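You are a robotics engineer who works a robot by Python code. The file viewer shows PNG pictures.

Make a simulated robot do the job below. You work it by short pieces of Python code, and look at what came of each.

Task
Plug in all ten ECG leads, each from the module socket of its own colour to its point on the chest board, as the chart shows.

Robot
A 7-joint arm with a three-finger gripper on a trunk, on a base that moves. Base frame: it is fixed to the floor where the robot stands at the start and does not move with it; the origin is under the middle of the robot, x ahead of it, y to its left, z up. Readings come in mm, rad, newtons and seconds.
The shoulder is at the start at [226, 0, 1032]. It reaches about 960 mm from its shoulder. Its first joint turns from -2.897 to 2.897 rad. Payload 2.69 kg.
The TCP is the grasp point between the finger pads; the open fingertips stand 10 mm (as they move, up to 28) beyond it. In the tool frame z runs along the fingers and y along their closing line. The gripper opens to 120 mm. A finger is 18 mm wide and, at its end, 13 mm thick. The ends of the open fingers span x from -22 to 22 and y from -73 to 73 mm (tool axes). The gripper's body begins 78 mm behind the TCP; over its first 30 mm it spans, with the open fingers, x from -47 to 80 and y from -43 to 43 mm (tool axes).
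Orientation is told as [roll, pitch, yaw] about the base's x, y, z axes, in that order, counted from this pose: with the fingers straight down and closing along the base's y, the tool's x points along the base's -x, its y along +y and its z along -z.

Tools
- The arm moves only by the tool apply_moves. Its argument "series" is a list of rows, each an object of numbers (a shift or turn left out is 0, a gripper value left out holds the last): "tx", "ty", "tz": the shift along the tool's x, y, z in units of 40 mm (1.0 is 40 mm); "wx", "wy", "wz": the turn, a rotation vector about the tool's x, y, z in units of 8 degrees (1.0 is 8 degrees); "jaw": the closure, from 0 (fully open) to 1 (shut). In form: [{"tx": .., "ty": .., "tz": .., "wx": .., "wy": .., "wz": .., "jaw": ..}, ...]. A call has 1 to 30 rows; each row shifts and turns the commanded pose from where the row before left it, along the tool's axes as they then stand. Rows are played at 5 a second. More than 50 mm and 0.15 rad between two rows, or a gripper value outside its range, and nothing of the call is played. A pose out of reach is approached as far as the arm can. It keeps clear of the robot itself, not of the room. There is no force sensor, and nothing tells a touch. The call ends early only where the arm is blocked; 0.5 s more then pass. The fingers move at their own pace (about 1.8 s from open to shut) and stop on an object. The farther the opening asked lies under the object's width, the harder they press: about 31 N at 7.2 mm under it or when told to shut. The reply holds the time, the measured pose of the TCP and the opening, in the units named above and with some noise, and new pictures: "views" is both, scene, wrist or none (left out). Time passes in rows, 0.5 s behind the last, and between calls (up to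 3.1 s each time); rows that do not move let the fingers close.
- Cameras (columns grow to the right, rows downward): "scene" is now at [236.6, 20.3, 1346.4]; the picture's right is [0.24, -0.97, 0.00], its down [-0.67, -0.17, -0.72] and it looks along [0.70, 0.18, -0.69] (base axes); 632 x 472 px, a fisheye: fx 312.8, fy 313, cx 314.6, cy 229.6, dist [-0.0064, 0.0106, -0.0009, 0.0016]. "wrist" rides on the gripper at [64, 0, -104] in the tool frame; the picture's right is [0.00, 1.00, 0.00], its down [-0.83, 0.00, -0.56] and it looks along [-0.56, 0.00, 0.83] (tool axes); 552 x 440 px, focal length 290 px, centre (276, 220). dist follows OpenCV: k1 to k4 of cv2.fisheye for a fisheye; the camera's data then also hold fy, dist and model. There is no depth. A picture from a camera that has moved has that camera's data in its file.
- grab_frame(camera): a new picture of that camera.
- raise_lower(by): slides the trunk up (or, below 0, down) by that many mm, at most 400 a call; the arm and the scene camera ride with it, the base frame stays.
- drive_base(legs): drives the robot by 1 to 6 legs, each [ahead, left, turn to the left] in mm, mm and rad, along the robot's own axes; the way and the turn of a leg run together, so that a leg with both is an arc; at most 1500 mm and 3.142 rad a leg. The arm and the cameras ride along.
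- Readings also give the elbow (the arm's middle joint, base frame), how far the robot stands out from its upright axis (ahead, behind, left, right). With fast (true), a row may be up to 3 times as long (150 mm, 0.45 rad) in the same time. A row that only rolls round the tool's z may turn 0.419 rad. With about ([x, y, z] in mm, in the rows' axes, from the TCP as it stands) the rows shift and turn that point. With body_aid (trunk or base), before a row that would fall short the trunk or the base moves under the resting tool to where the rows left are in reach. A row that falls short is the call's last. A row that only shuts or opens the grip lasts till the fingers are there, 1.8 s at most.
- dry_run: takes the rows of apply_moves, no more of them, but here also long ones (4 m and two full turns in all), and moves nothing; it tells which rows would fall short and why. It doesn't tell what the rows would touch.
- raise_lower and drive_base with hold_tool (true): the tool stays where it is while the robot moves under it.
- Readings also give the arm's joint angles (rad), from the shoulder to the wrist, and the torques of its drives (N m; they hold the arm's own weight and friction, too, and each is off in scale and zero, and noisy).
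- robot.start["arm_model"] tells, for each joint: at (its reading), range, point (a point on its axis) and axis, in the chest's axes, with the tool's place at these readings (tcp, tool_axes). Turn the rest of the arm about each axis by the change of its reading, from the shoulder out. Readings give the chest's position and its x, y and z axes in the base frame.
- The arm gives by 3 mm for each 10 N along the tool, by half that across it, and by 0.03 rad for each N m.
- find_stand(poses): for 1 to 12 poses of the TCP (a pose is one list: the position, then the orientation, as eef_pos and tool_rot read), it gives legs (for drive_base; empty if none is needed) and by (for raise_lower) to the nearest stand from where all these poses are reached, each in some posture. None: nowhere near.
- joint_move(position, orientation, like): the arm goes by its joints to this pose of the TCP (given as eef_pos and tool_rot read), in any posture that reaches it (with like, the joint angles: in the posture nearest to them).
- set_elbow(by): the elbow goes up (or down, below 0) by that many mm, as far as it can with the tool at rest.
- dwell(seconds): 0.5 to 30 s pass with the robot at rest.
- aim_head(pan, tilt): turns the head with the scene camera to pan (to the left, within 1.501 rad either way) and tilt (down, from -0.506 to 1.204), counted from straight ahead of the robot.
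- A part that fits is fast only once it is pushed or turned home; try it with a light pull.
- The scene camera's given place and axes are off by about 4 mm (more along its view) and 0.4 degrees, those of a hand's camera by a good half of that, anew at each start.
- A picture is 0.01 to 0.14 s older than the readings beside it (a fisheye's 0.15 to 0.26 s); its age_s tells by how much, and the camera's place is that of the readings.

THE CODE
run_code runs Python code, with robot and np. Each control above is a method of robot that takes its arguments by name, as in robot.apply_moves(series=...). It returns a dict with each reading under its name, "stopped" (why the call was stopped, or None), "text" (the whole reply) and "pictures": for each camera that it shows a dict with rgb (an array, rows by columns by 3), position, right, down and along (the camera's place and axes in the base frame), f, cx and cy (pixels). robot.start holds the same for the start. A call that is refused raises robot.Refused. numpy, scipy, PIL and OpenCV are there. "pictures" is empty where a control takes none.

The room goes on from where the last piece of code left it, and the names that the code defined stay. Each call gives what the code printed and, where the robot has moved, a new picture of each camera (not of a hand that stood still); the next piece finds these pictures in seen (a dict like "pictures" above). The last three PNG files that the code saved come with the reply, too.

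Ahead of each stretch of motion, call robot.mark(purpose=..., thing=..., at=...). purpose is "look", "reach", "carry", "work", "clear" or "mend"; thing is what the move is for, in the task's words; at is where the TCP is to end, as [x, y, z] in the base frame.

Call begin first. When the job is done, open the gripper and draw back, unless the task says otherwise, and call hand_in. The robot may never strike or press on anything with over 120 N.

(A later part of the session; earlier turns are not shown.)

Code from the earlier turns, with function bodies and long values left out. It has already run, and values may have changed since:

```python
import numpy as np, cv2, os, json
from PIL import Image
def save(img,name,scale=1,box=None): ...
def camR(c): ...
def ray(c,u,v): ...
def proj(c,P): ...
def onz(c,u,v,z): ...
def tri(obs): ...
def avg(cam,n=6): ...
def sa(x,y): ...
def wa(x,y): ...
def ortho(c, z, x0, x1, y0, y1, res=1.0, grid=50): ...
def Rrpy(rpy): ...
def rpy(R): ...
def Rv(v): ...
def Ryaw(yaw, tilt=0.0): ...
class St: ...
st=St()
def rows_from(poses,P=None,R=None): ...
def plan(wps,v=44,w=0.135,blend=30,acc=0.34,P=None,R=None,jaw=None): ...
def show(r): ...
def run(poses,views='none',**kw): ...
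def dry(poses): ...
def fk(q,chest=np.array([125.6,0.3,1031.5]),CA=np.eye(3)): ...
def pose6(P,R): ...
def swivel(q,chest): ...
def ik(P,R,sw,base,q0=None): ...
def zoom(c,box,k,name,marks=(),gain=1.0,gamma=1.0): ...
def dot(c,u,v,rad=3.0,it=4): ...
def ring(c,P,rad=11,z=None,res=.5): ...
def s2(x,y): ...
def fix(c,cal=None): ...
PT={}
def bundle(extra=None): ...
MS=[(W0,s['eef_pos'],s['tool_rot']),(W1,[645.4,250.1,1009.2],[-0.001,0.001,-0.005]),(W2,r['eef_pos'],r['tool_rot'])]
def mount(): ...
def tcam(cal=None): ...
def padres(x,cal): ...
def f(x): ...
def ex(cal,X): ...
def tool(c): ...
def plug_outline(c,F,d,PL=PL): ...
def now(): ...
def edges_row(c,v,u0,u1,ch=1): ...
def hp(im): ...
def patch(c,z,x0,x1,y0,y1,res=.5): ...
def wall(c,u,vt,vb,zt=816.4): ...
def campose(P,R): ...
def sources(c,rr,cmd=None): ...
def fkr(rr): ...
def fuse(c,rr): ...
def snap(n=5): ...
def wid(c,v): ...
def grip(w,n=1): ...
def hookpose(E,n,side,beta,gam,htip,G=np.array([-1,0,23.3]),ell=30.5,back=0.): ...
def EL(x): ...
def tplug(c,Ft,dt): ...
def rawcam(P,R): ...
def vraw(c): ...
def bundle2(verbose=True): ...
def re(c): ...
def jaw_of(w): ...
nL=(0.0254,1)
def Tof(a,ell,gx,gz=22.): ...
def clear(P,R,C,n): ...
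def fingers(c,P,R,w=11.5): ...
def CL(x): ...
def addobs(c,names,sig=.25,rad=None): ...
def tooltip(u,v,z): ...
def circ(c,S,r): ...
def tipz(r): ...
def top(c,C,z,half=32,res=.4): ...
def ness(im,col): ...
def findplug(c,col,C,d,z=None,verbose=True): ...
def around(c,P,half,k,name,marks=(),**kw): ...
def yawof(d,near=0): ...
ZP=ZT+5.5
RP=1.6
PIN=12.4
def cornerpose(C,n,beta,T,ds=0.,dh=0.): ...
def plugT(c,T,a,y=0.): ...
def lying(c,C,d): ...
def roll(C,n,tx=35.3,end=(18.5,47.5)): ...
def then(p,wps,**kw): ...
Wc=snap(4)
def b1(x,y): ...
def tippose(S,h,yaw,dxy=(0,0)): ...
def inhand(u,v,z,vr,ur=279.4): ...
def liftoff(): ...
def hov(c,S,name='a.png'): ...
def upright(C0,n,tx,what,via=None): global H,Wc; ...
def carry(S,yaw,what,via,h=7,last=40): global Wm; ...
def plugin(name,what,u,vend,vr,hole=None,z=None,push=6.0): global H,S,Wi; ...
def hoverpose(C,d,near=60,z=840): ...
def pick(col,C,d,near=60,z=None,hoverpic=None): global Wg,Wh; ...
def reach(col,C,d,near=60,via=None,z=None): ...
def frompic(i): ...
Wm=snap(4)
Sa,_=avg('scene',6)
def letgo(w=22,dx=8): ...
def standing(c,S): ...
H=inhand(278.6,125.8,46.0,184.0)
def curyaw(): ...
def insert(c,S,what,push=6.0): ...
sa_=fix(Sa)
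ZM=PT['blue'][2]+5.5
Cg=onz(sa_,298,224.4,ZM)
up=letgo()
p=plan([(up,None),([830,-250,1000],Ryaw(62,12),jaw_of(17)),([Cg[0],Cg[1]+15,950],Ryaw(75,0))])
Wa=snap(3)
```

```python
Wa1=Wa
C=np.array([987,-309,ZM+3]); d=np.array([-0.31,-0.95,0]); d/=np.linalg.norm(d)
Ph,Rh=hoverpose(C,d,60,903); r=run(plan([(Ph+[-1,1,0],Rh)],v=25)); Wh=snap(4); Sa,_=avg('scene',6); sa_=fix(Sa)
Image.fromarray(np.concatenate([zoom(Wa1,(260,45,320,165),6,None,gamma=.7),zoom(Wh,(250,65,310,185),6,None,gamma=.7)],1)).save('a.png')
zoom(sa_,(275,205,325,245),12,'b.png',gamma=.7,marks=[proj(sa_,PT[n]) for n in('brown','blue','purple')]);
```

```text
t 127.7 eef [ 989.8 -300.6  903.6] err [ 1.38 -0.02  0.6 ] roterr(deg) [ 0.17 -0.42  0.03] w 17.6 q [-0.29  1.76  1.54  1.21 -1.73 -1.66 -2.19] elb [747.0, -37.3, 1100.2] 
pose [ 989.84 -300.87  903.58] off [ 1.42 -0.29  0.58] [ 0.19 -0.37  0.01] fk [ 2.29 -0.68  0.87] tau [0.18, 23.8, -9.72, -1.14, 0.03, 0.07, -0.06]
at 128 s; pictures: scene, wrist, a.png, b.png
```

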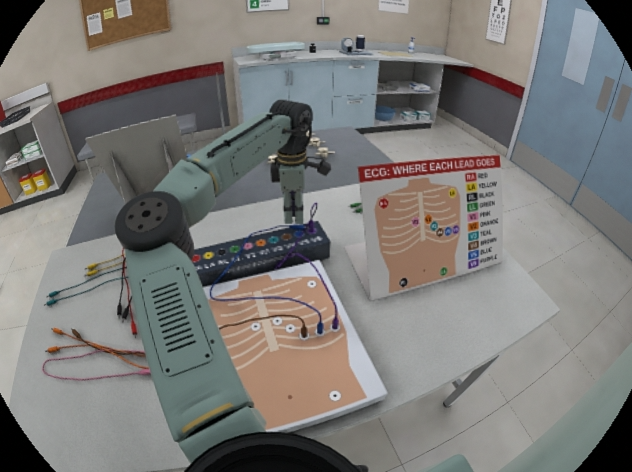

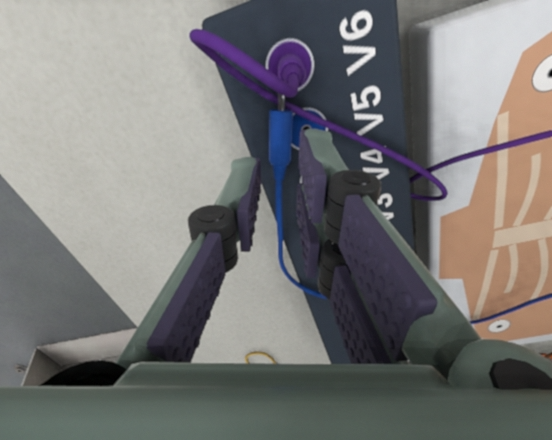

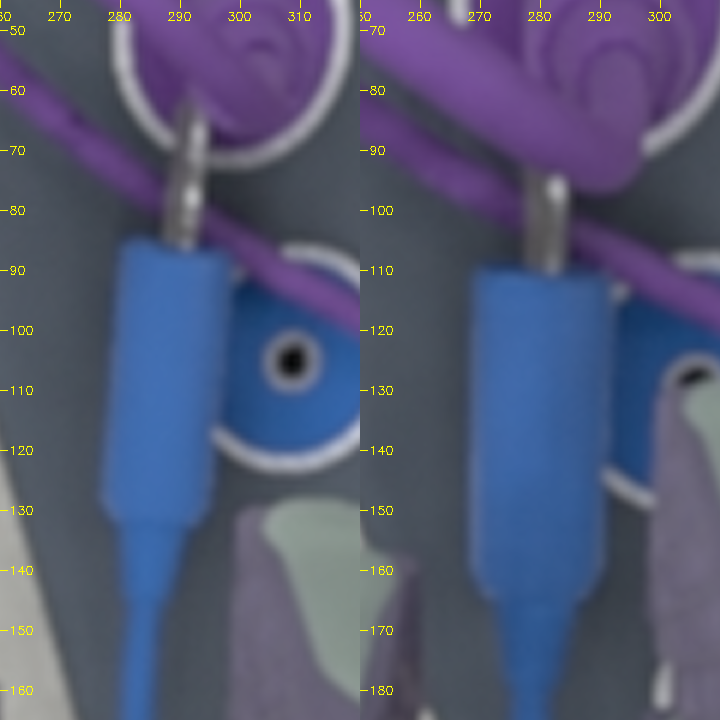

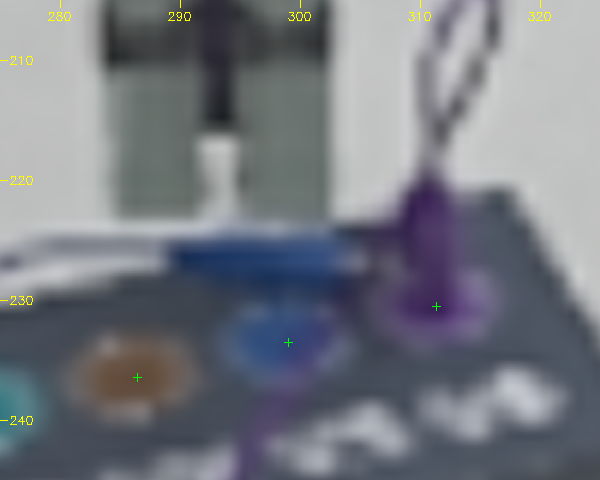

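```python
Ff,e1=tri([(Wh,280.8,109.5),(sa_,303.2,226.4),(Wa1,289.6,85.8)]); Rr,e2=tri([(Wh,279.5,164),(sa_,292.3,226.5),(Wa1,285.8,131.7)])
print(Ff,e1,Rr,e2,np.linalg.norm(Ff-Rr))
for z in(848,851,854): print(z,onz(Wh,280.8,109.5,z),onz(Wh,279.5,164,z),np.linalg.norm(onz(Wh,269,120,z)-onz(Wh,292.1,120,z)),np.linalg.norm(onz(Wh,268.5,155,z)-onz(Wh,290.8,155,z)))
```

```text
[ 982.31 -323.46  852.17] [array([-0.6,  2.1]), array([0.6, 0.1]), array([-0. ,  0.9])] [ 991.3  -296.54  852.8 ] [array([-0.2,  0.6]), array([0.2, 0.1]), array([-0.1,  0.5])] 28.38881705504907
848 [ 982.02 -323.38  848.  ] [ 991.74 -294.87  848.  ] 12.177612784917557 12.591640926288568
851 [ 981.81 -324.06  851.  ] [ 991.35 -296.1   851.  ] 11.94393587958961 12.350019211374233
854 [ 981.61 -324.74  854.  ] [ 990.95 -297.33  854.  ] 11.710258974261754 12.108397496459773
at 128 s; pictures: none, as the robot has not moved
```

```python
def cw(c,v,u0=255,u1=305):
    g=c['rgb'][v-2:v+3,u0:u1].mean(0); b=g[:,2]-g[:,0]; bg=np.median(b[:5]); top_=np.percentile(b,80); th=(bg+top_)/2
    i=np.where(b>th)[0]; l=i[0]-(b[i[0]]-th)/(b[i[0]]-b[i[0]-1]); k=i[0]
    while k<len(b)-1 and b[k]>th: k+=1
    return round(l+u0,2),round(k-1+(b[k-1]-th)/(b[k-1]-b[k])+u0,2)
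old=frompic([i for i,m in enumerate(MS) if abs(m[1][0]-1054.4)<.2][0])
for v in(120,135,150): l,r_=cw(old,v); print('table',v,r_-l,np.linalg.norm(onz(old,l,v,ZP)-onz(old,r_,v,ZP)))
for v in(113,120,135,150,155): l,r_=cw(Wh,v); print('module',v,l,r_,r_-l,np.linalg.norm(onz(Wh,l,v,852)-onz(Wh,r_,v,852)))
for v in(122,126): l,r_=cw(Wa1,v); print('module far',v,l,r_,r_-l,np.linalg.norm(onz(Wa1,l,v,852)-onz(Wa1,r_,v,852)))
```

```text
table 120 20.670000000000016 10.848278250861451
table 135 20.139999999999986 10.877360333958237
table 150 19.400000000000034 10.791390302729138
module 113 269.09 291.1 22.010000000000048 11.15856388441699
module 120 269.28 311.13 41.85000000000002 21.481199272689945
module 135 268.92 298.39 29.46999999999997 15.577005332629092
module 150 268.82 289.92 21.100000000000023 11.492908933933526
module 155 268.74 289.73 20.99000000000001 11.549120682898305
module far 122 277.13 295.37 18.24000000000001 12.175837829903259
module far 126 276.99 294.98 17.99000000000001 12.101372121575519
at 128 s; pictures: none, as the robot has not moved
```

```python
C=(Ff+Rr)/2; d=Ff-Rr; d[2]=0; d/=np.linalg.norm(d)
Pg=np.r_[(C-9.3*d)[:2],874.3]-[1.0,-0.2,0.7]; Rg=Ryaw(yawof(d,60))
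r=run(plan([(Pg,Rg,None)],v=15)+[(Pg,Rg,jaw_of(8.3))]); Wg=snap(4); print((C-Wg['P'])@Wg['R'])
zoom(Wg,(235,70,325,220),6,'a.png',gamma=.7,marks=lying(Wg,C,d));
```

```text
t 129.3 eef [ 989.8 -300.8  873.8] err [1.05 0.18 0.2 ] roterr(deg) [ 0.2  -0.13  0.03] w 11.9 q [-0.3   1.74  1.59  1.23 -1.73 -1.61 -2.19] elb [746.4, -33.6, 1088.3] 
pose [ 989.68 -300.1   873.16] off [ 0.93  0.87 -0.44] [ 0.21 -0.23 -0.04] fk [ 1.36  1.27 -0.49] tau [-0.4, 23.26, -9.62, -1.53, 0.18, 0.23, -0.13]
[10.39 -0.36 20.63]
at 129 s; pictures: scene, wrist, a.png
```

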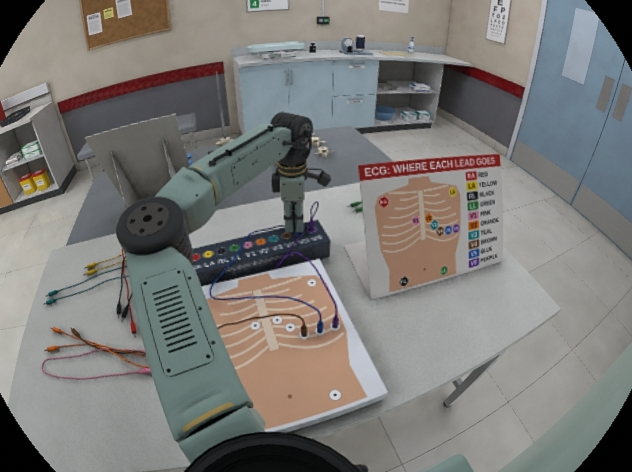

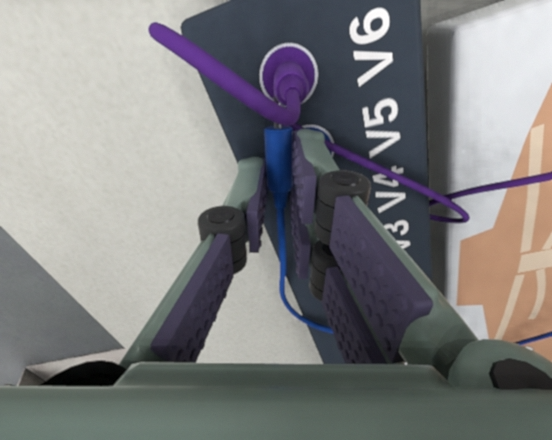

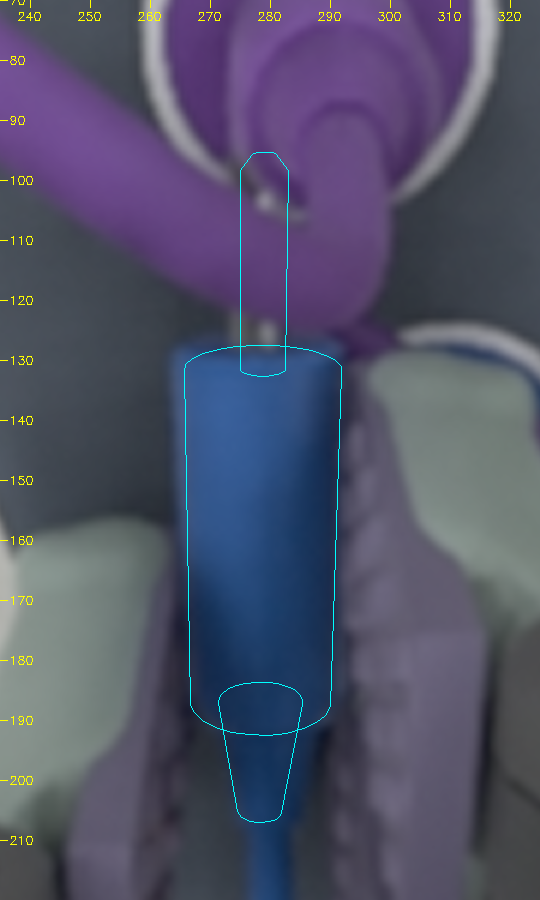

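```python
def upright(C0,n,tx,what,via=None,first=None,end=(18.0,48.5)):
    global Wc,H
    pre,CP=roll(C0,n,tx,end); n3=np.r_[n,0]/np.linalg.norm(n); yw=np.degrees(np.arctan2(n[1],n[0]))
    p=plan((first or [(st.P+[0,0,26],None)])+(via or [])+[(pre[0]+12*n3+[0,0,20],Ryaw(yw,20)),pre],blend=12)
    p=then(p,CP,v=6,w=0.11,blend=0)
    t=robot.dry_run(series=rows_from([p[i] for i in np.unique(np.linspace(0,len(p)-1,min(30,len(p))).round().astype(int))]))['text']
    if 'every row' not in t: print(t); return None
    robot.mark(purpose='work',thing=what,at=[float(v) for v in CP[-1][0]])
    r=run(p); Wc=snap(3); Tm=(C0+n3*RP+[0,0,RP]-Wc['P'])@Wc['R']; print('corner in tool',Tm)
    H=dict(T=np.array([Tm[0]-.8,-.3,Tm[2]+.5]),a=20.)
    zoom(Wc,(250,105,310,210),5,'a.png',gamma=0.6,marks=plugT(Wc,H['T'][[0,2]],20))
    return Tm if (r['grip_width']>10.5 and not r['stopped']) else print('LOST?')
def roll(C,n,tx=35.3,end=(18.0,48.5)):
    e=tx-35.3; k=end[1]-47.5
    TS=[((35.3+e,22.4),25),((34.3+.8*e,27.7),17),((32.6+.6*e,32.6),9),((30.1+.4*e,37.1+.3*k),1),((26.9+.2*e,41.2+.6*k),-7),((22.8,44.7+.8*k),-15),(end,-23)]
    off=np.array([0,0,0.6])
    pre=cornerpose(C,n,25,TS[0][0],4,4); pre=(pre[0]-off,pre[1])
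    CP=[cornerpose(C,n,b,T,-1.3,-0.7) for T,b in TS]
    return pre,[(P_-off,R_) for P_,R_ in CP]
upright(CL(850),nL,36.3,'blue lead',first=[(st.P+[1,3,7],None),(st.P+[8,30,20],None),(st.P+[0,80,65],None)],via=[([900,-10,925],Ryaw(85,10))],end=(18.5,47.3))
```

```text
t 134.5 eef [851.4  32.2 819.3] err [ 0.49 -1.    1.29] roterr(deg) [ 0.02 -0.11  0.25] w 11.9 q [-1.36  1.49  1.51  1.78 -1.87 -1.49 -1.97] elb [513.1, 239.6, 1009.4] 
pose [851.16  32.61 819.26] off [ 0.25 -0.59  1.24] [ 0.03 -0.18  0.18] fk [ 0.39 -0.74  1.4 ] tau [-0.46, 18.72, -10.65, 1.26, -0.62, 0.21, -0.17]
corner in tool [16.81  0.48 46.5 ]
at 135 s; pictures: scene, wrist, a.png
```

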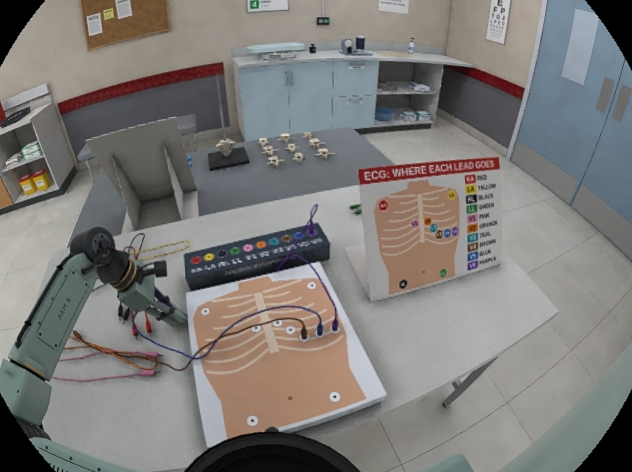

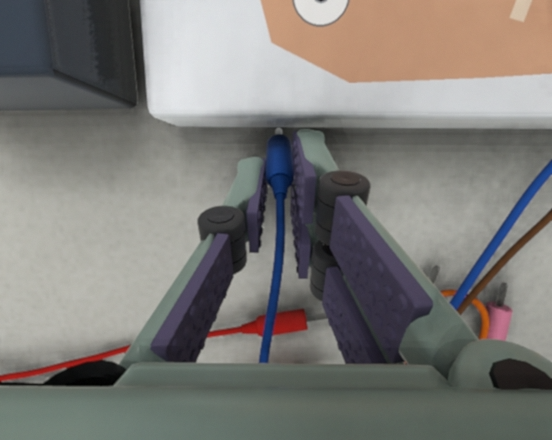

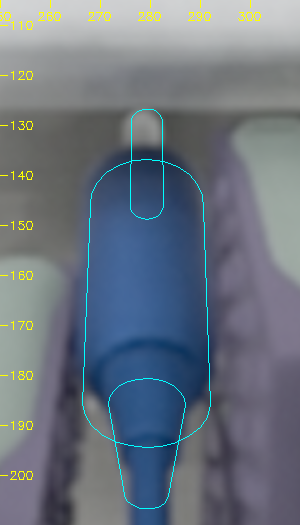

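```python
H=inhand(278.4,131.0,47.0,173.8); print(H)
carry(PT['blue'],76,'blue lead',[([855,30,910],Ryaw(88,-12)),([950,-200,975],Ryaw(80,10)),(tippose(PT['blue']+[0,25,0],35,76))],last=12);
```

```text
{'T': array([15.56, -0.45, 47.  ]), 'a': np.float64(14.700000000000001)}
t 138.6 eef [ 974.5 -304.5  900.3] err [ 1.94 -0.65  0.08] roterr(deg) [ 0.28 -0.18  0.17] w 11.9 q [-0.2   1.84  1.71  1.25 -1.69 -1.72 -2.36] elb [745.1, -72.4, 1131.4] 
pose [ 974.21 -303.78  900.73] off [1.65 0.07 0.51] [ 0.3  -0.29  0.29] fk [2.12 0.16 1.07] tau [-0.55, 24.16, -9.61, -2.19, 0.34, -0.27, -0.12]
socket px [281.87 120.19]
at 139 s; pictures: scene, wrist, a.png
```

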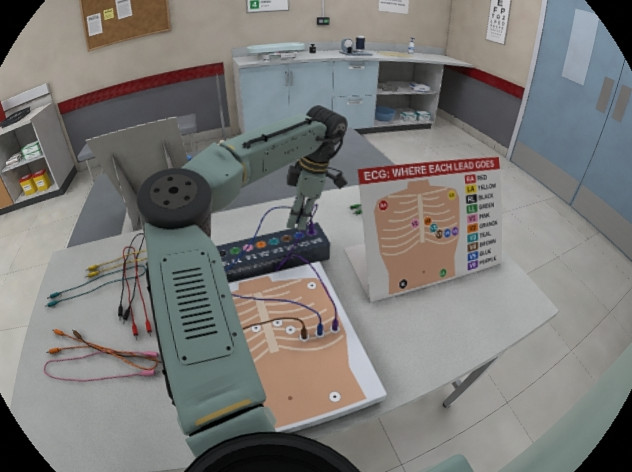

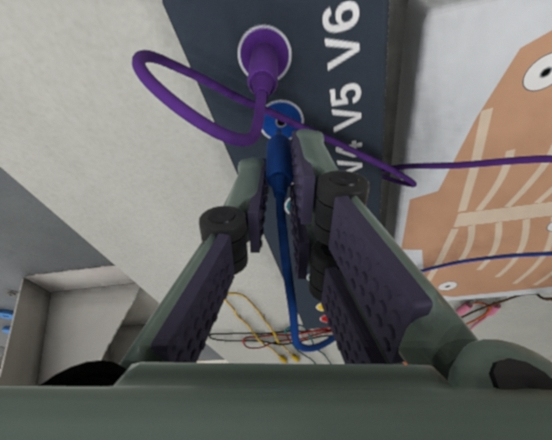

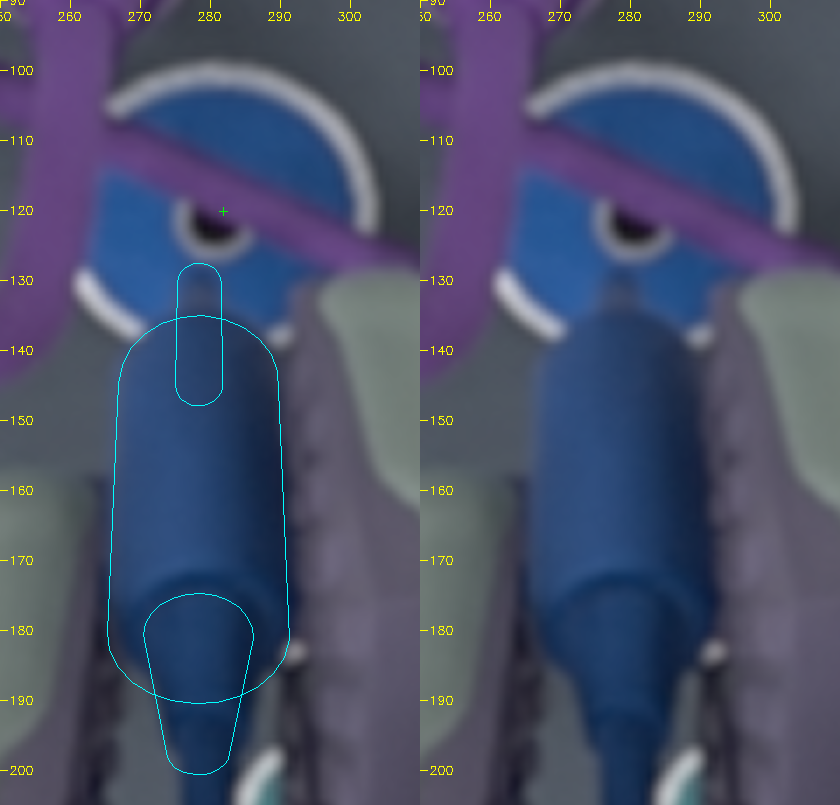

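```python
H=inhand(278.5,131.3,47.0,172.8); print(H)
def sweep(S,a,b,yaw,what,zoff=.6):
    global Wm
    off=np.array([0.5,0,zoff]); a=np.r_[a,0]; b=np.r_[b,0]
    w=[tippose(S+a,4,yaw),tippose(S+a,-1.0,yaw),tippose(S+b,-1.0,yaw),tippose(S+b*.7,5,yaw),tippose(S,7,yaw)]
    robot.mark(purpose='mend',thing=what,at=[float(v) for v in w[-1][0]])
    pp=plan([(P_-off,R_) for P_,R_ in w[:2]],v=7,blend=0,acc=.6); pp=then(pp,[(w[2][0]-off,None)],v=7,acc=.6); pp=then(pp,[(P_-off,R_) for P_,R_ in w[3:]],v=8,blend=0,acc=.6)
    r=run(pp); Wm=snap(4); hov(Wm,S)
sweep(PT['blue'],(-4,9),(-18,-17),76,'purple cable off the blue socket')
```

```text
{'T': array([15.4, -0.4, 47. ]), 'a': np.float64(13.8)}
t 142.0 eef [ 972.8 -303.7  898.8] err [ 0.54 -0.44 -0.73] roterr(deg) [ 0.19 -0.22  0.16] w 11.9 q [-0.21  1.84  1.7   1.26 -1.69 -1.71 -2.35] elb [747.0, -67.3, 1127.9] 
pose [ 972.96 -302.89  899.73] off [0.7  0.37 0.2 ] [ 0.2  -0.16  0.22] fk [1.2  0.01 0.87] tau [-0.6, 24.44, -9.72, -2.25, 0.38, -0.17, -0.1]
socket px [278.95 121.92]
at 142 s; pictures: scene, wrist, a.png
```

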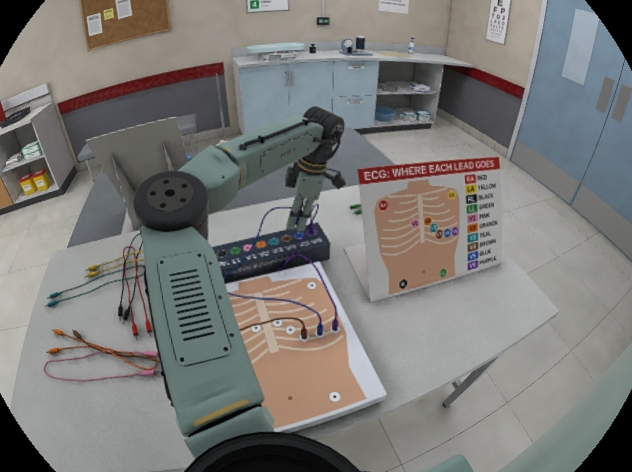

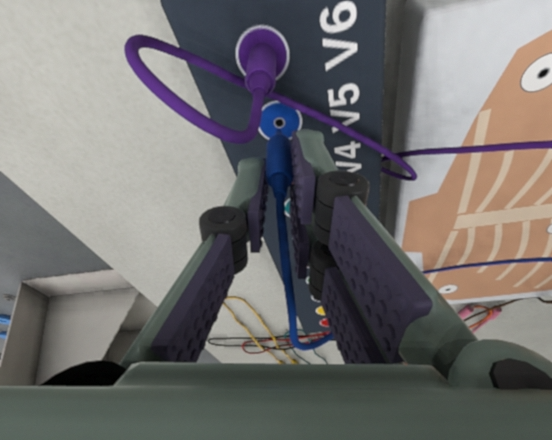

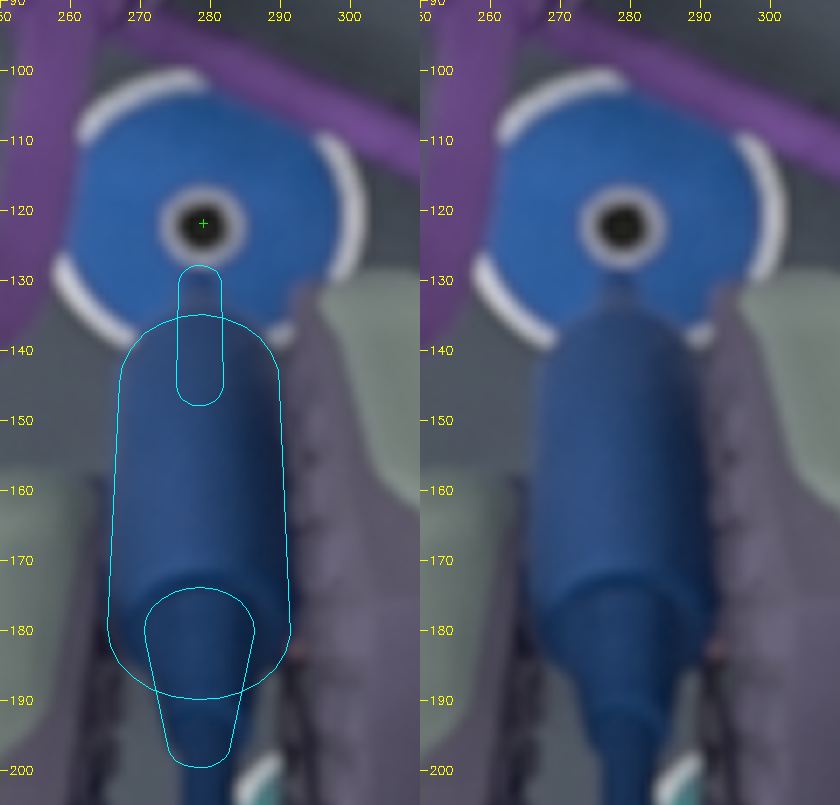

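```python
plugin('blue','blue lead into the module',278.5,128.2,172.8,hole=(279.0,122.3),z=47.0,push=7);
```

```text
{'T': array([15.4, -0.4, 47. ]), 'a': np.float64(13.8)}
S [ 972.26 -306.77  842.21] [0.03 0.22 0.  ]
tip err [0.32 0.32 8.18]
t 143.2 eef [ 972.2 -304.   885.7] err [ 0.26 -0.42 -0.15] roterr(deg) [ 0.17 -0.56  0.19] w 11.9 q [-0.21  1.82  1.7   1.28 -1.67 -1.69 -2.37] elb [750.0, -61.2, 1125.6] 
  first push: tip [ 0.18  0.81 -5.34]
t 144.2 eef [ 971.3 -303.1  879.1] err [-0.64  0.48  7.15] roterr(deg) [-0.03 -0.62  0.22] w 11.9 q [-0.21  1.82  1.72  1.28 -1.68 -1.67 -2.37] elb [746.2, -63.8, 1119.8] 
  pressed: tip [  0.28   0.14 -12.97] force ~ 21.7
t 144.9 eef [ 971.5 -303.2  879.1] err [-0.44  0.38 -0.63] roterr(deg) [ 0.01 -0.46  0.09] w 11.9 q [-0.21  1.82  1.72  1.28 -1.68 -1.67 -2.37] elb [746.2, -63.8, 1119.8] 
  pulled: tip [  0.4    0.77 -13.01]
pose [ 972.49 -302.96  878.86] off [ 0.56  0.62 -0.86] [ 0.03 -0.4   0.23] fk [ 1.39  0.88 -0.53] tau [-1.28, 23.52, -9.42, -2.01, -0.05, -1.22, -0.03]
at 145 s; pictures: scene, wrist, a.png
```

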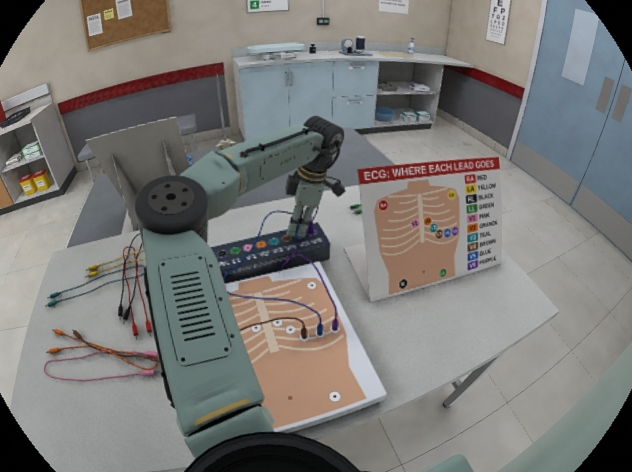

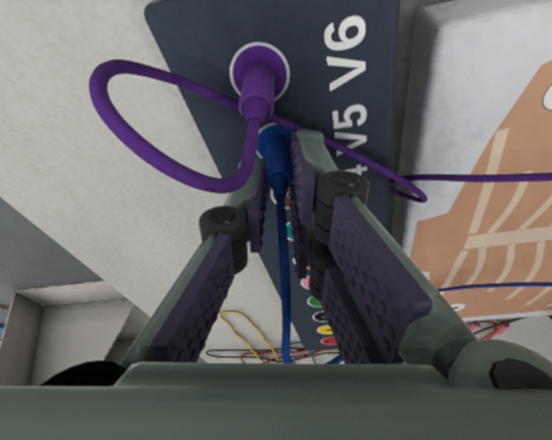

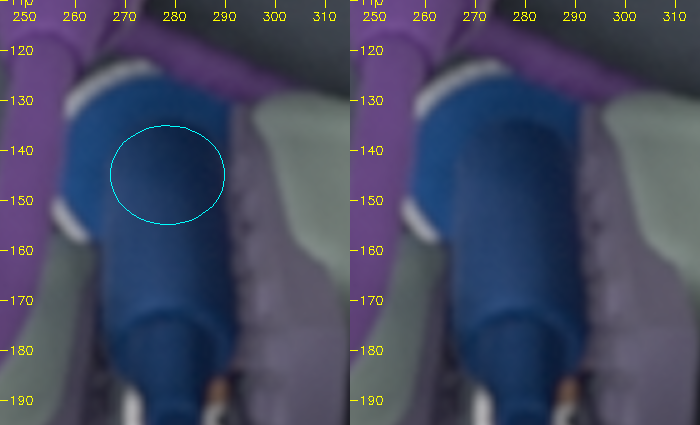

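```python
Sa,_=avg('scene',8); sa_=fix(Sa)
save(ortho(sa_,ZP,600,1150,60,560,0.6),'a.png')
```

```text
at 145 s; pictures: a.png
```

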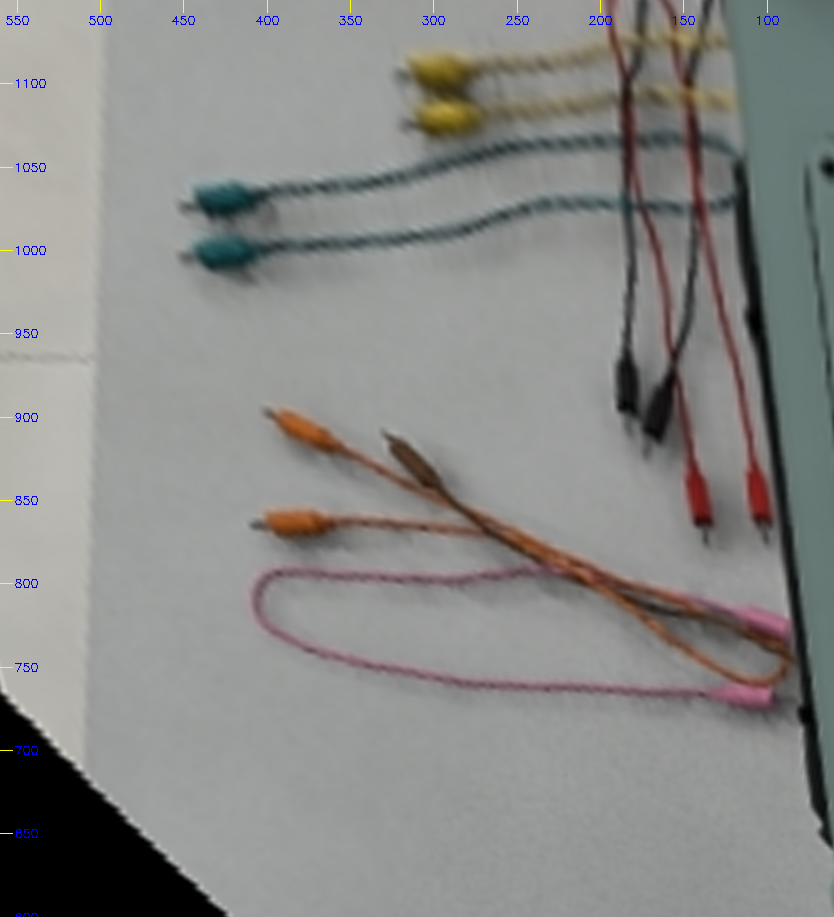

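```python
robot.mark(purpose='clear',thing='blue lead',at=[965,-320,940])
up=letgo(dx=2)
p=plan([(up,None),([930,-170,1010],Ryaw(30,5),jaw_of(17)),([870,100,990],Ryaw(-60,0)),([850,280,915],Ryaw(-128,0))],w=.145)
print(len(p)); dry(p); robot.mark(purpose='reach',thing='brown lead',at=[850,280,915]); r=run(p); Wa=snap(4); Sa,_=avg('scene',6); sa_=fix(Sa)
zoom(Wa,(190,60,370,365),3.6,'a.png',gamma=.8); zoom(Sa,(100,190,370,400),4,'b.png');
```

```text
t 145.7 eef [ 973.  -303.3  878.2] err [ 1.06  0.28 -0.23] roterr(deg) [ 0.01 -0.46  0.09] w 20.4 q [-0.22  1.82  1.72  1.28 -1.68 -1.67 -2.37] elb [749.2, -60.7, 1122.5] 
28
every row is in reach
t 151.6 eef [848.1 281.3 915.2] err [-1.9  1.3  0.2] roterr(deg) [ 0.05 -0.4   0.23] w 17.4 q [-1.4   1.7   1.42  1.37 -1.66 -1.73  2.24] elb [494.3, 241.5, 1088.3] 
pose [848.23 279.8  915.68] off [-1.77 -0.2   0.68] [ 0.11 -0.3   0.13] fk [-1.5  -0.46  0.88] tau [-0.36, 22.18, -10.75, 0.12, 0.07, 0.16, -0.14]
at 152 s; pictures: scene, wrist, a.png, b.png
```

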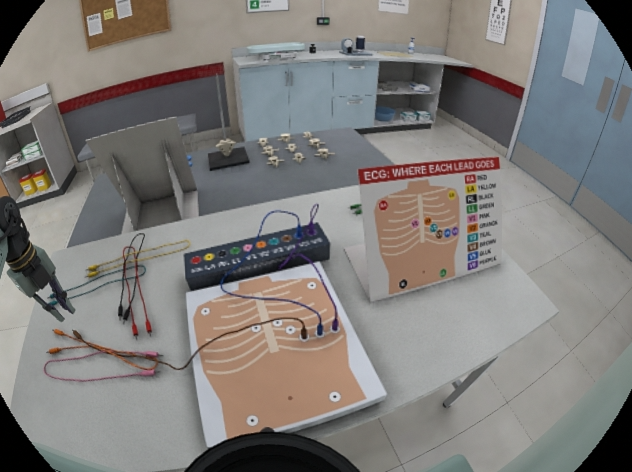

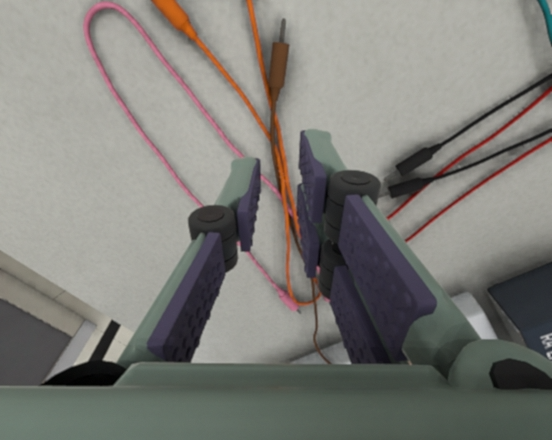

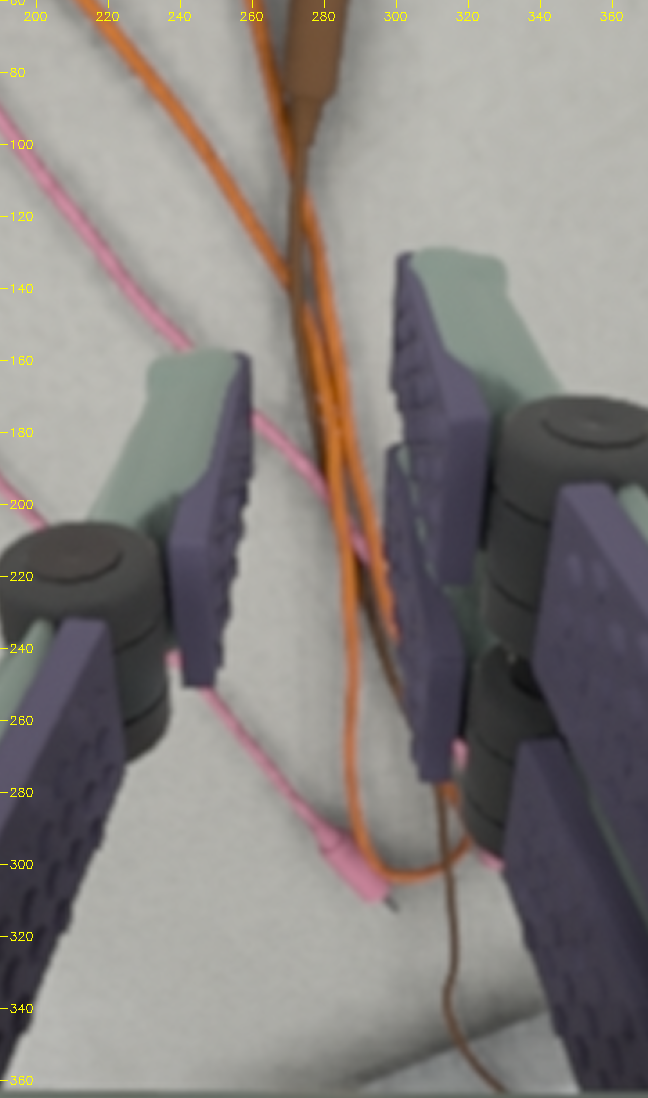

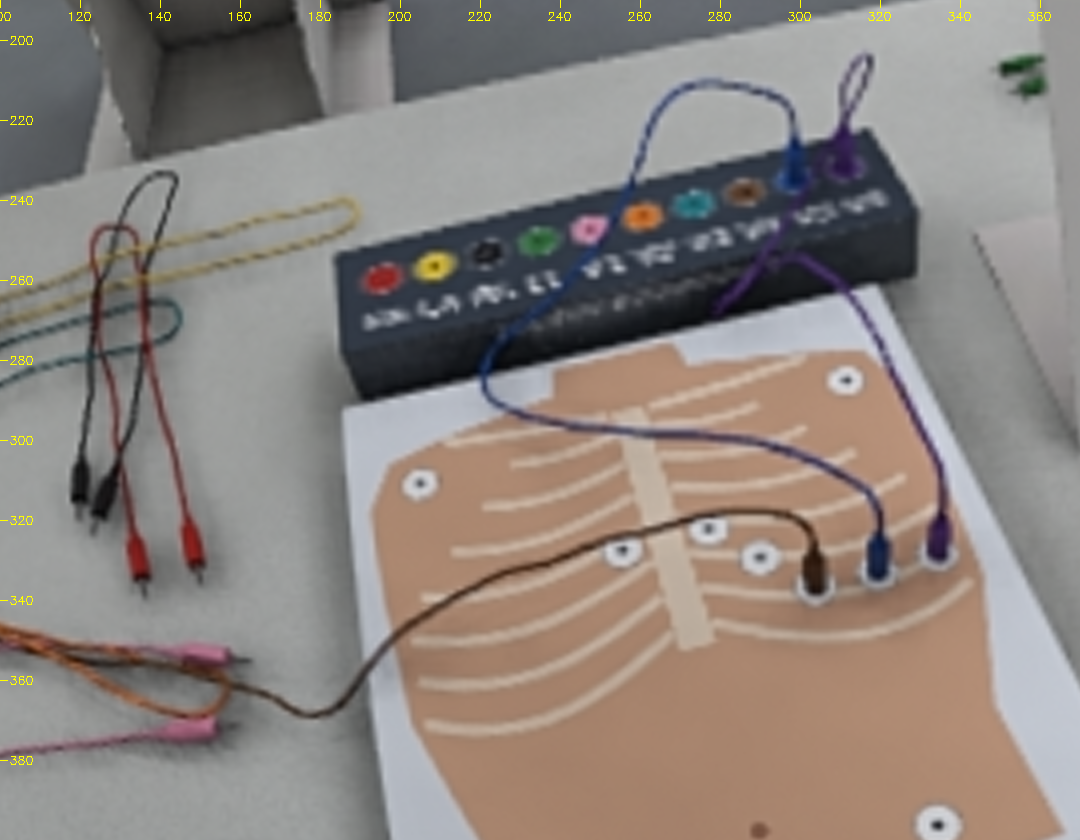

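```python
C,d=findplug(Wa,'brown',onz(Wa,279,66,ZP),(0.68,0.73))
around(Wa,C,45,5,'c.png',lying(Wa,C,d))
Ph,Rh=hoverpose(C,d,-130); robot.mark(purpose='reach',thing='brown lead',at=[float(Ph[0]),float(Ph[1]),809.])
r=run(plan([(Ph+[0,0,25],Rh),(Ph,Rh)])); Wh=snap(3); C2,d2=findplug(Wh,'brown',C,d)
zoom(Wh,(225,70,335,230),5,'a.png',marks=lying(Wh,C2,d2));
```

```text
brown centre [870.39 309.56] dir 42.7 rms 0.28
t 153.6 eef [864.2 305.9 840.3] err [-0.45  1.63  0.3 ] roterr(deg) [ 0.27 -0.29  0.08] w 17.4 q [-1.36  1.58  1.48  1.28 -1.55 -1.65  2.47] elb [509.2, 240.6, 1045.4] 
pose [863.88 304.46 840.4 ] off [-0.77  0.19  0.4 ] [ 0.29 -0.29  0.09] fk [-0.54 -0.54  0.31] tau [-0.13, 24.28, -10.28, -0.08, -0.06, -0.02, -0.11]
brown centre [869.98 309.16] dir 42.0 rms 0.26
at 154 s; pictures: scene, wrist, c.png, a.png
```

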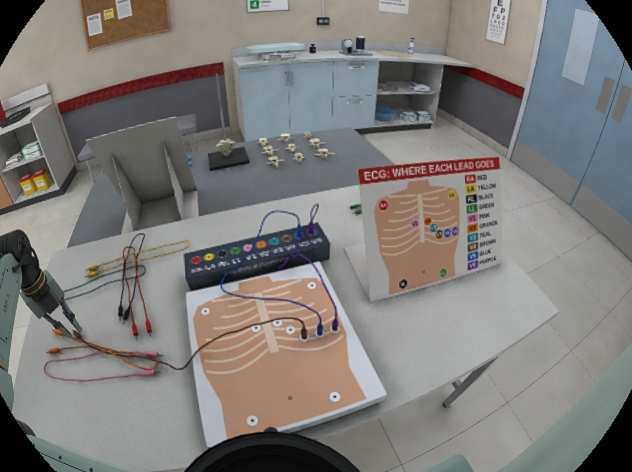

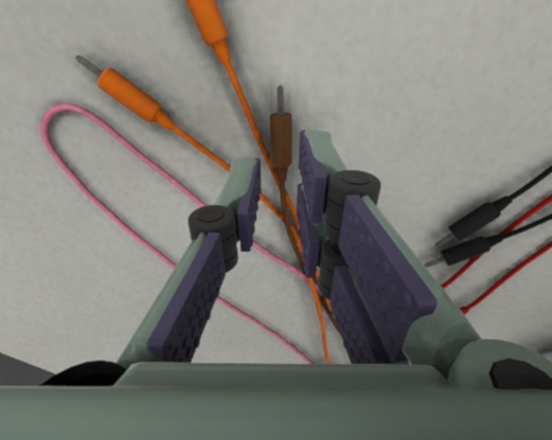

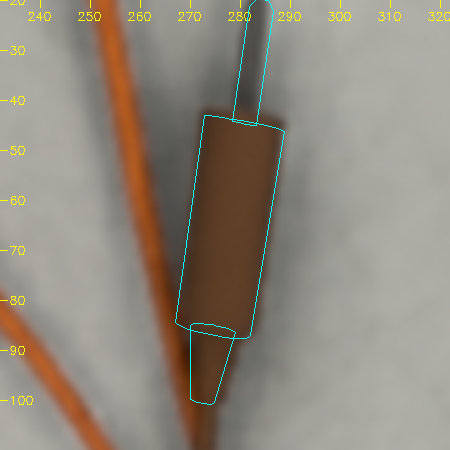

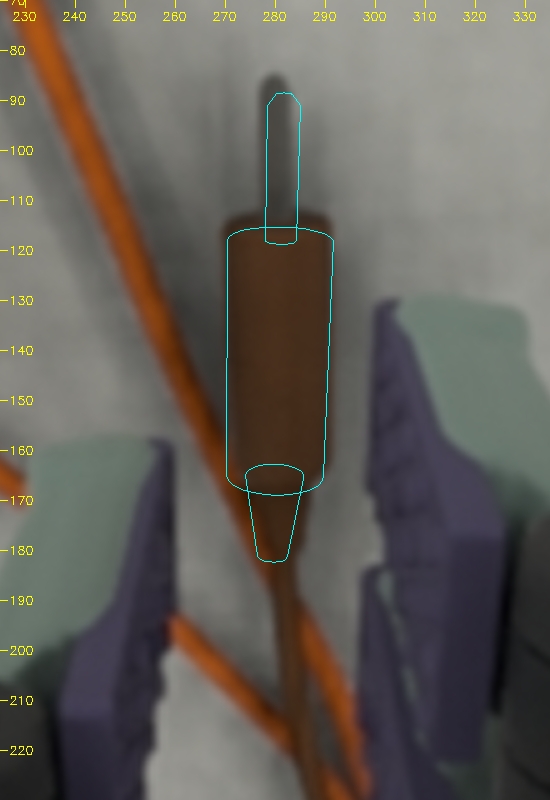

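```python
Ff=onz(Wh,280.3,114.3,ZP); Rr=onz(Wh,280.2,163.5,ZP); C=(Ff+Rr)/2; d=(Ff-Rr)/np.linalg.norm(Ff-Rr); print(C,d,np.linalg.norm(Ff-Rr))
Rg=Ryaw(yawof(d,-130)); off=np.array([-.4,.1,.5]); Pg=np.r_[(C-9.3*d)[:2],ZP+22.0]-off; side=Rg[:,1]
p=plan([(Pg+[0,0,3.7],Rg,None)],v=20)+[(Pg+[0,0,3.7],Rg,jaw_of(13))]
p=then(p,[(Pg+[0,0,3.7]+25*side,None),(Pg+25*side,None)],v=10,blend=0); p+=[(p[-1][0],Rg,jaw_of(8.3))]
r=run(p); Wg=snap(3); C=C+25*side; print((C-Wg['P'])@Wg['R'])
zoom(Wg,(205,70,345,240),4.5,'a.png',gamma=.7,marks=lying(Wg,C,d));
```

```text
[870.92 310.18 786.9 ] [0.73 0.69 0.  ] 26.947220586881755
t 156.8 eef [881.1 286.7 815.4] err [-0.58  1.2   7.  ] roterr(deg) [ 0.53  0.02 -0.02] w 9.3 q [-1.32  1.54  1.49  1.28 -1.51 -1.63  2.42] elb [523.6, 237.8, 1030.8] 
pose [880.65 285.59 815.63] off [-1.03  0.09  7.23] [ 0.5  -0.11  0.  ] fk [-1.07 -0.11  7.17] tau [1.08, 18.9, -8.38, 1.35, -0.69, 0.68, -0.11]
[ 9.55  0.56 28.8 ]
at 157 s; pictures: scene, wrist, a.png
```

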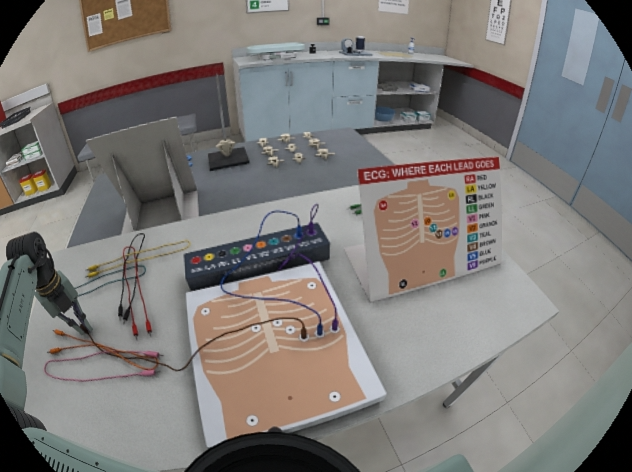

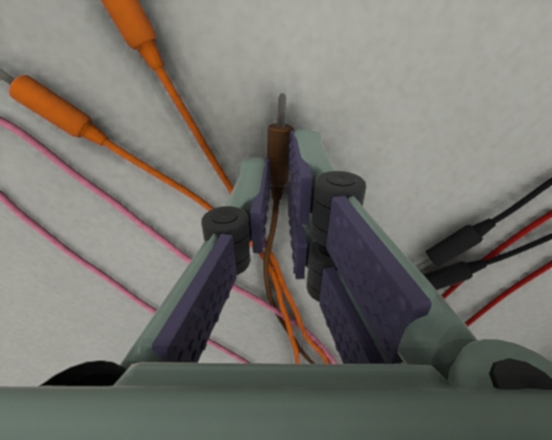

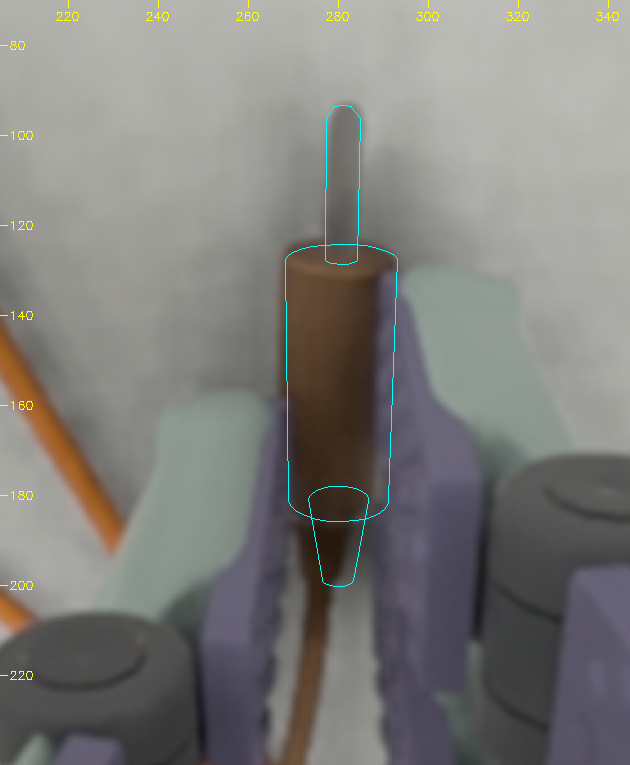

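```python
robot.mark(purpose='mend',thing='brown lead',at=[float(st.P[0]),float(st.P[1]),809.])
Pu=st.P+[0,0,11]; r=run([(st.P+[0,0,6],st.R,st.jaw),(Pu,st.R,st.jaw),(Pu,st.R,jaw_of(18))]); Wh=snap(3)
C,d=findplug(Wh,'brown',C,d); zoom(Wh,(215,70,335,230),4,'a.png',gamma=.7,marks=lying(Wh,C,d));
```

```text
t 157.9 eef [882.3 284.5 819.7] err [ 0.62 -1.    0.3 ] roterr(deg) [ 0.12 -0.21  0.03] w 17.5 q [-1.32  1.54  1.49  1.28 -1.51 -1.64  2.42] elb [523.8, 236.2, 1030.4] 
pose [881.73 284.04 819.89] off [ 0.05 -1.46  0.49] [ 0.21 -0.18 -0.02] fk [-0.16 -1.52  0.21] tau [-0.76, 24.11, -10.51, 0.61, 0.03, 0.13, -0.14]
brown centre [886.48 292.98] dir 34.8 rms 0.14
at 158 s; pictures: scene, wrist, a.png
```

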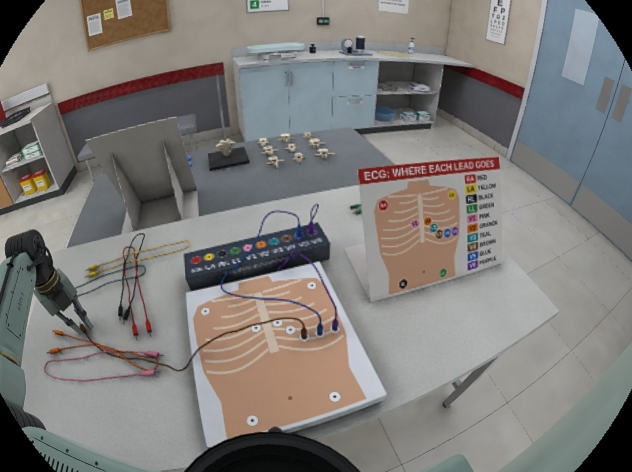

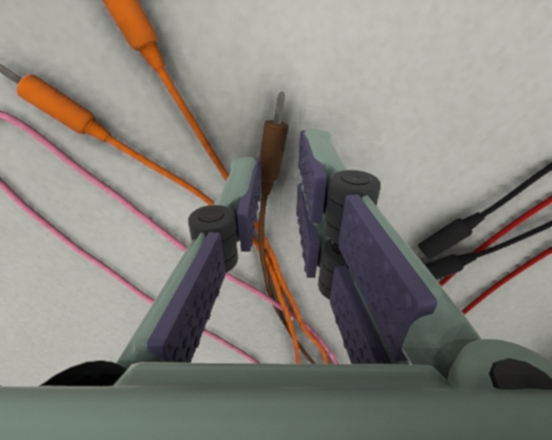

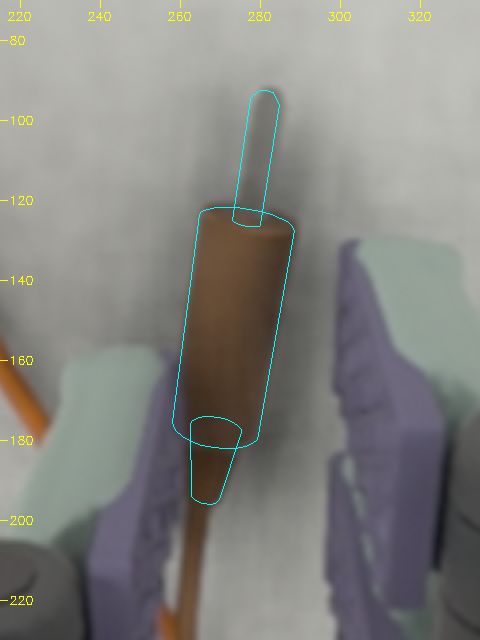

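```python
Rg=Ryaw(yawof(d,-130)); side=Rg[:,1]; off=np.array([-.2,-.6,.5]); Pg=np.r_[(C-8.8*d)[:2],808.0]-off
p=plan([(np.r_[Pg[:2],st.P[2]],Rg,None),(Pg+[0,0,3.4],None),(Pg+[0,0,3.4]+14*side,None),(Pg+14*side,None)],v=8,blend=0); p+=[(p[-1][0],Rg,jaw_of(8.3))]
r=run(p); Wg=snap(3); C=C+14*side; print((C-Wg['P'])@Wg['R'])
zoom(Wg,(205,70,345,240),4.5,'a.png',gamma=.7,marks=lying(Wg,C,d));
```

```text
t 161.3 eef [886.4 277.2 810. ] err [-1.03  0.14  2.5 ] roterr(deg) [ 0.29 -0.42  0.1 ] w 12.0 q [-1.31  1.52  1.49  1.29 -1.49 -1.63  2.55] elb [524.0, 235.0, 1025.7] 
pose [886.58 276.88 810.08] off [-0.85 -0.18  2.58] [ 0.33 -0.4   0.14] fk [-0.58 -0.2   2.38] tau [0.04, 22.07, -9.0, 1.14, -0.23, -0.03, -0.15]
[ 8.88  0.76 23.26]
at 161 s; pictures: scene, wrist, a.png
```

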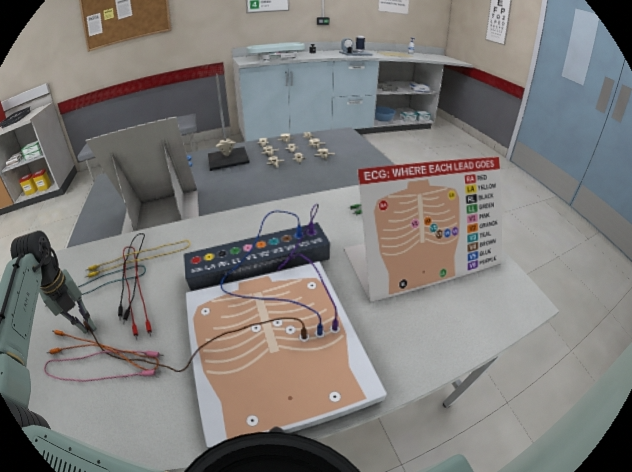

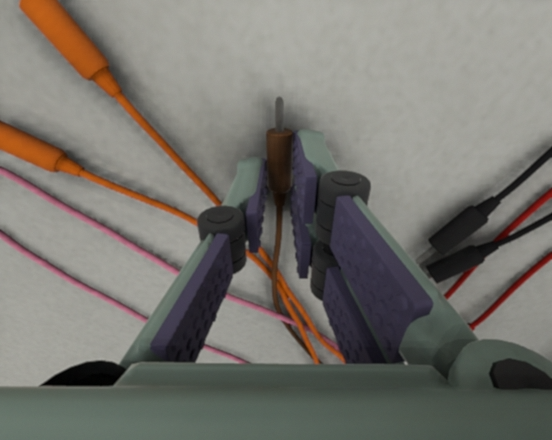

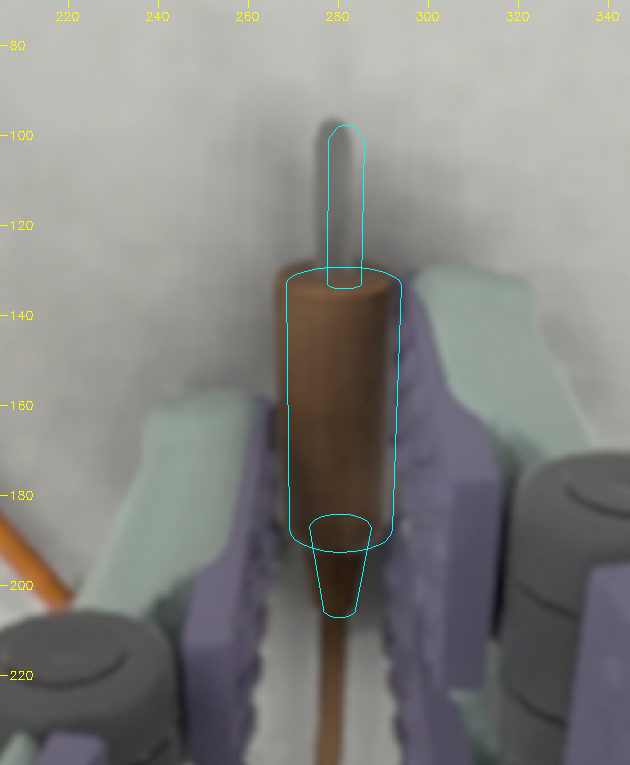

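```python
def pick(col,C,d,near=60,z=None,hoverpic=None):
    global Wh,Wg
    z=z or ZP; Wh=hoverpic or snap(3); C2,d2=findplug(Wh,col,C,d,z)
    if np.linalg.norm(C2-C)>6.5 or d2@d<.97:
        print('FAR FROM GUESS'); zoom(Wh,(200,40,360,240),4,'a.png',marks=lying(Wh,C2,d2)); return None
    C,d=C2+(1.2 if col in('purple','blue') else .5)*d2,d2; off=Wh['P']-st.P; off[:2]*=.5; off[2]=0.7
    Pg=np.r_[(C-9.3*d)[:2],z+21.8]-off; Rg=Ryaw(yawof(d,near))
    r=run(plan([(Pg+[0,0,10],Rg,None),(Pg,Rg,None)],v=20,blend=0)+[(Pg,Rg,st.jaw),(Pg,Rg,jaw_of(8.3))]); Wg=snap(3)
    ct=(C-Wg['P'])@Wg['R']; print('plug in tool',ct)
    Image.fromarray(np.concatenate([zoom(Wh,(245,75,315,215),3,None,marks=lying(Wh,C,d)),zoom(Wg,(245,75,315,215),3,None,marks=lying(Wg,C,d),gamma=.7)],1)).save('b.png')
    return ct if 10.5<r['grip_width']<13.2 else print('GRIP?')
upright(CL(850),nL,35.2,'brown lead',first=[(st.P+[0,-3,30],None)],via=[([865,220,920],Ryaw(-80)),([850,120,935],Ryaw(20,5))])
Sa,_=avg('scene',4); zoom(Sa,(30,270,250,430),4.5,'b.png');
```

```text
t 171.2 eef [851.4  35.1 816.6] err [ 0.49  1.89 -2.71] roterr(deg) [0.25 0.05 0.18] w 12.0 q [-1.35  1.45  1.46  1.77 -1.84 -1.54 -1.98] elb [513.2, 239.3, 990.9] 
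pose [851.34  35.2  816.65] off [ 0.43  1.99 -2.66] [ 0.13 -0.04  0.28] fk [ 0.85  1.7  -2.58] tau [1.27, 16.58, -9.95, 2.37, -1.25, 0.59, -0.09]
corner in tool [20.3   0.57 45.08]
at 171 s; pictures: scene, wrist, a.png, b.png
```

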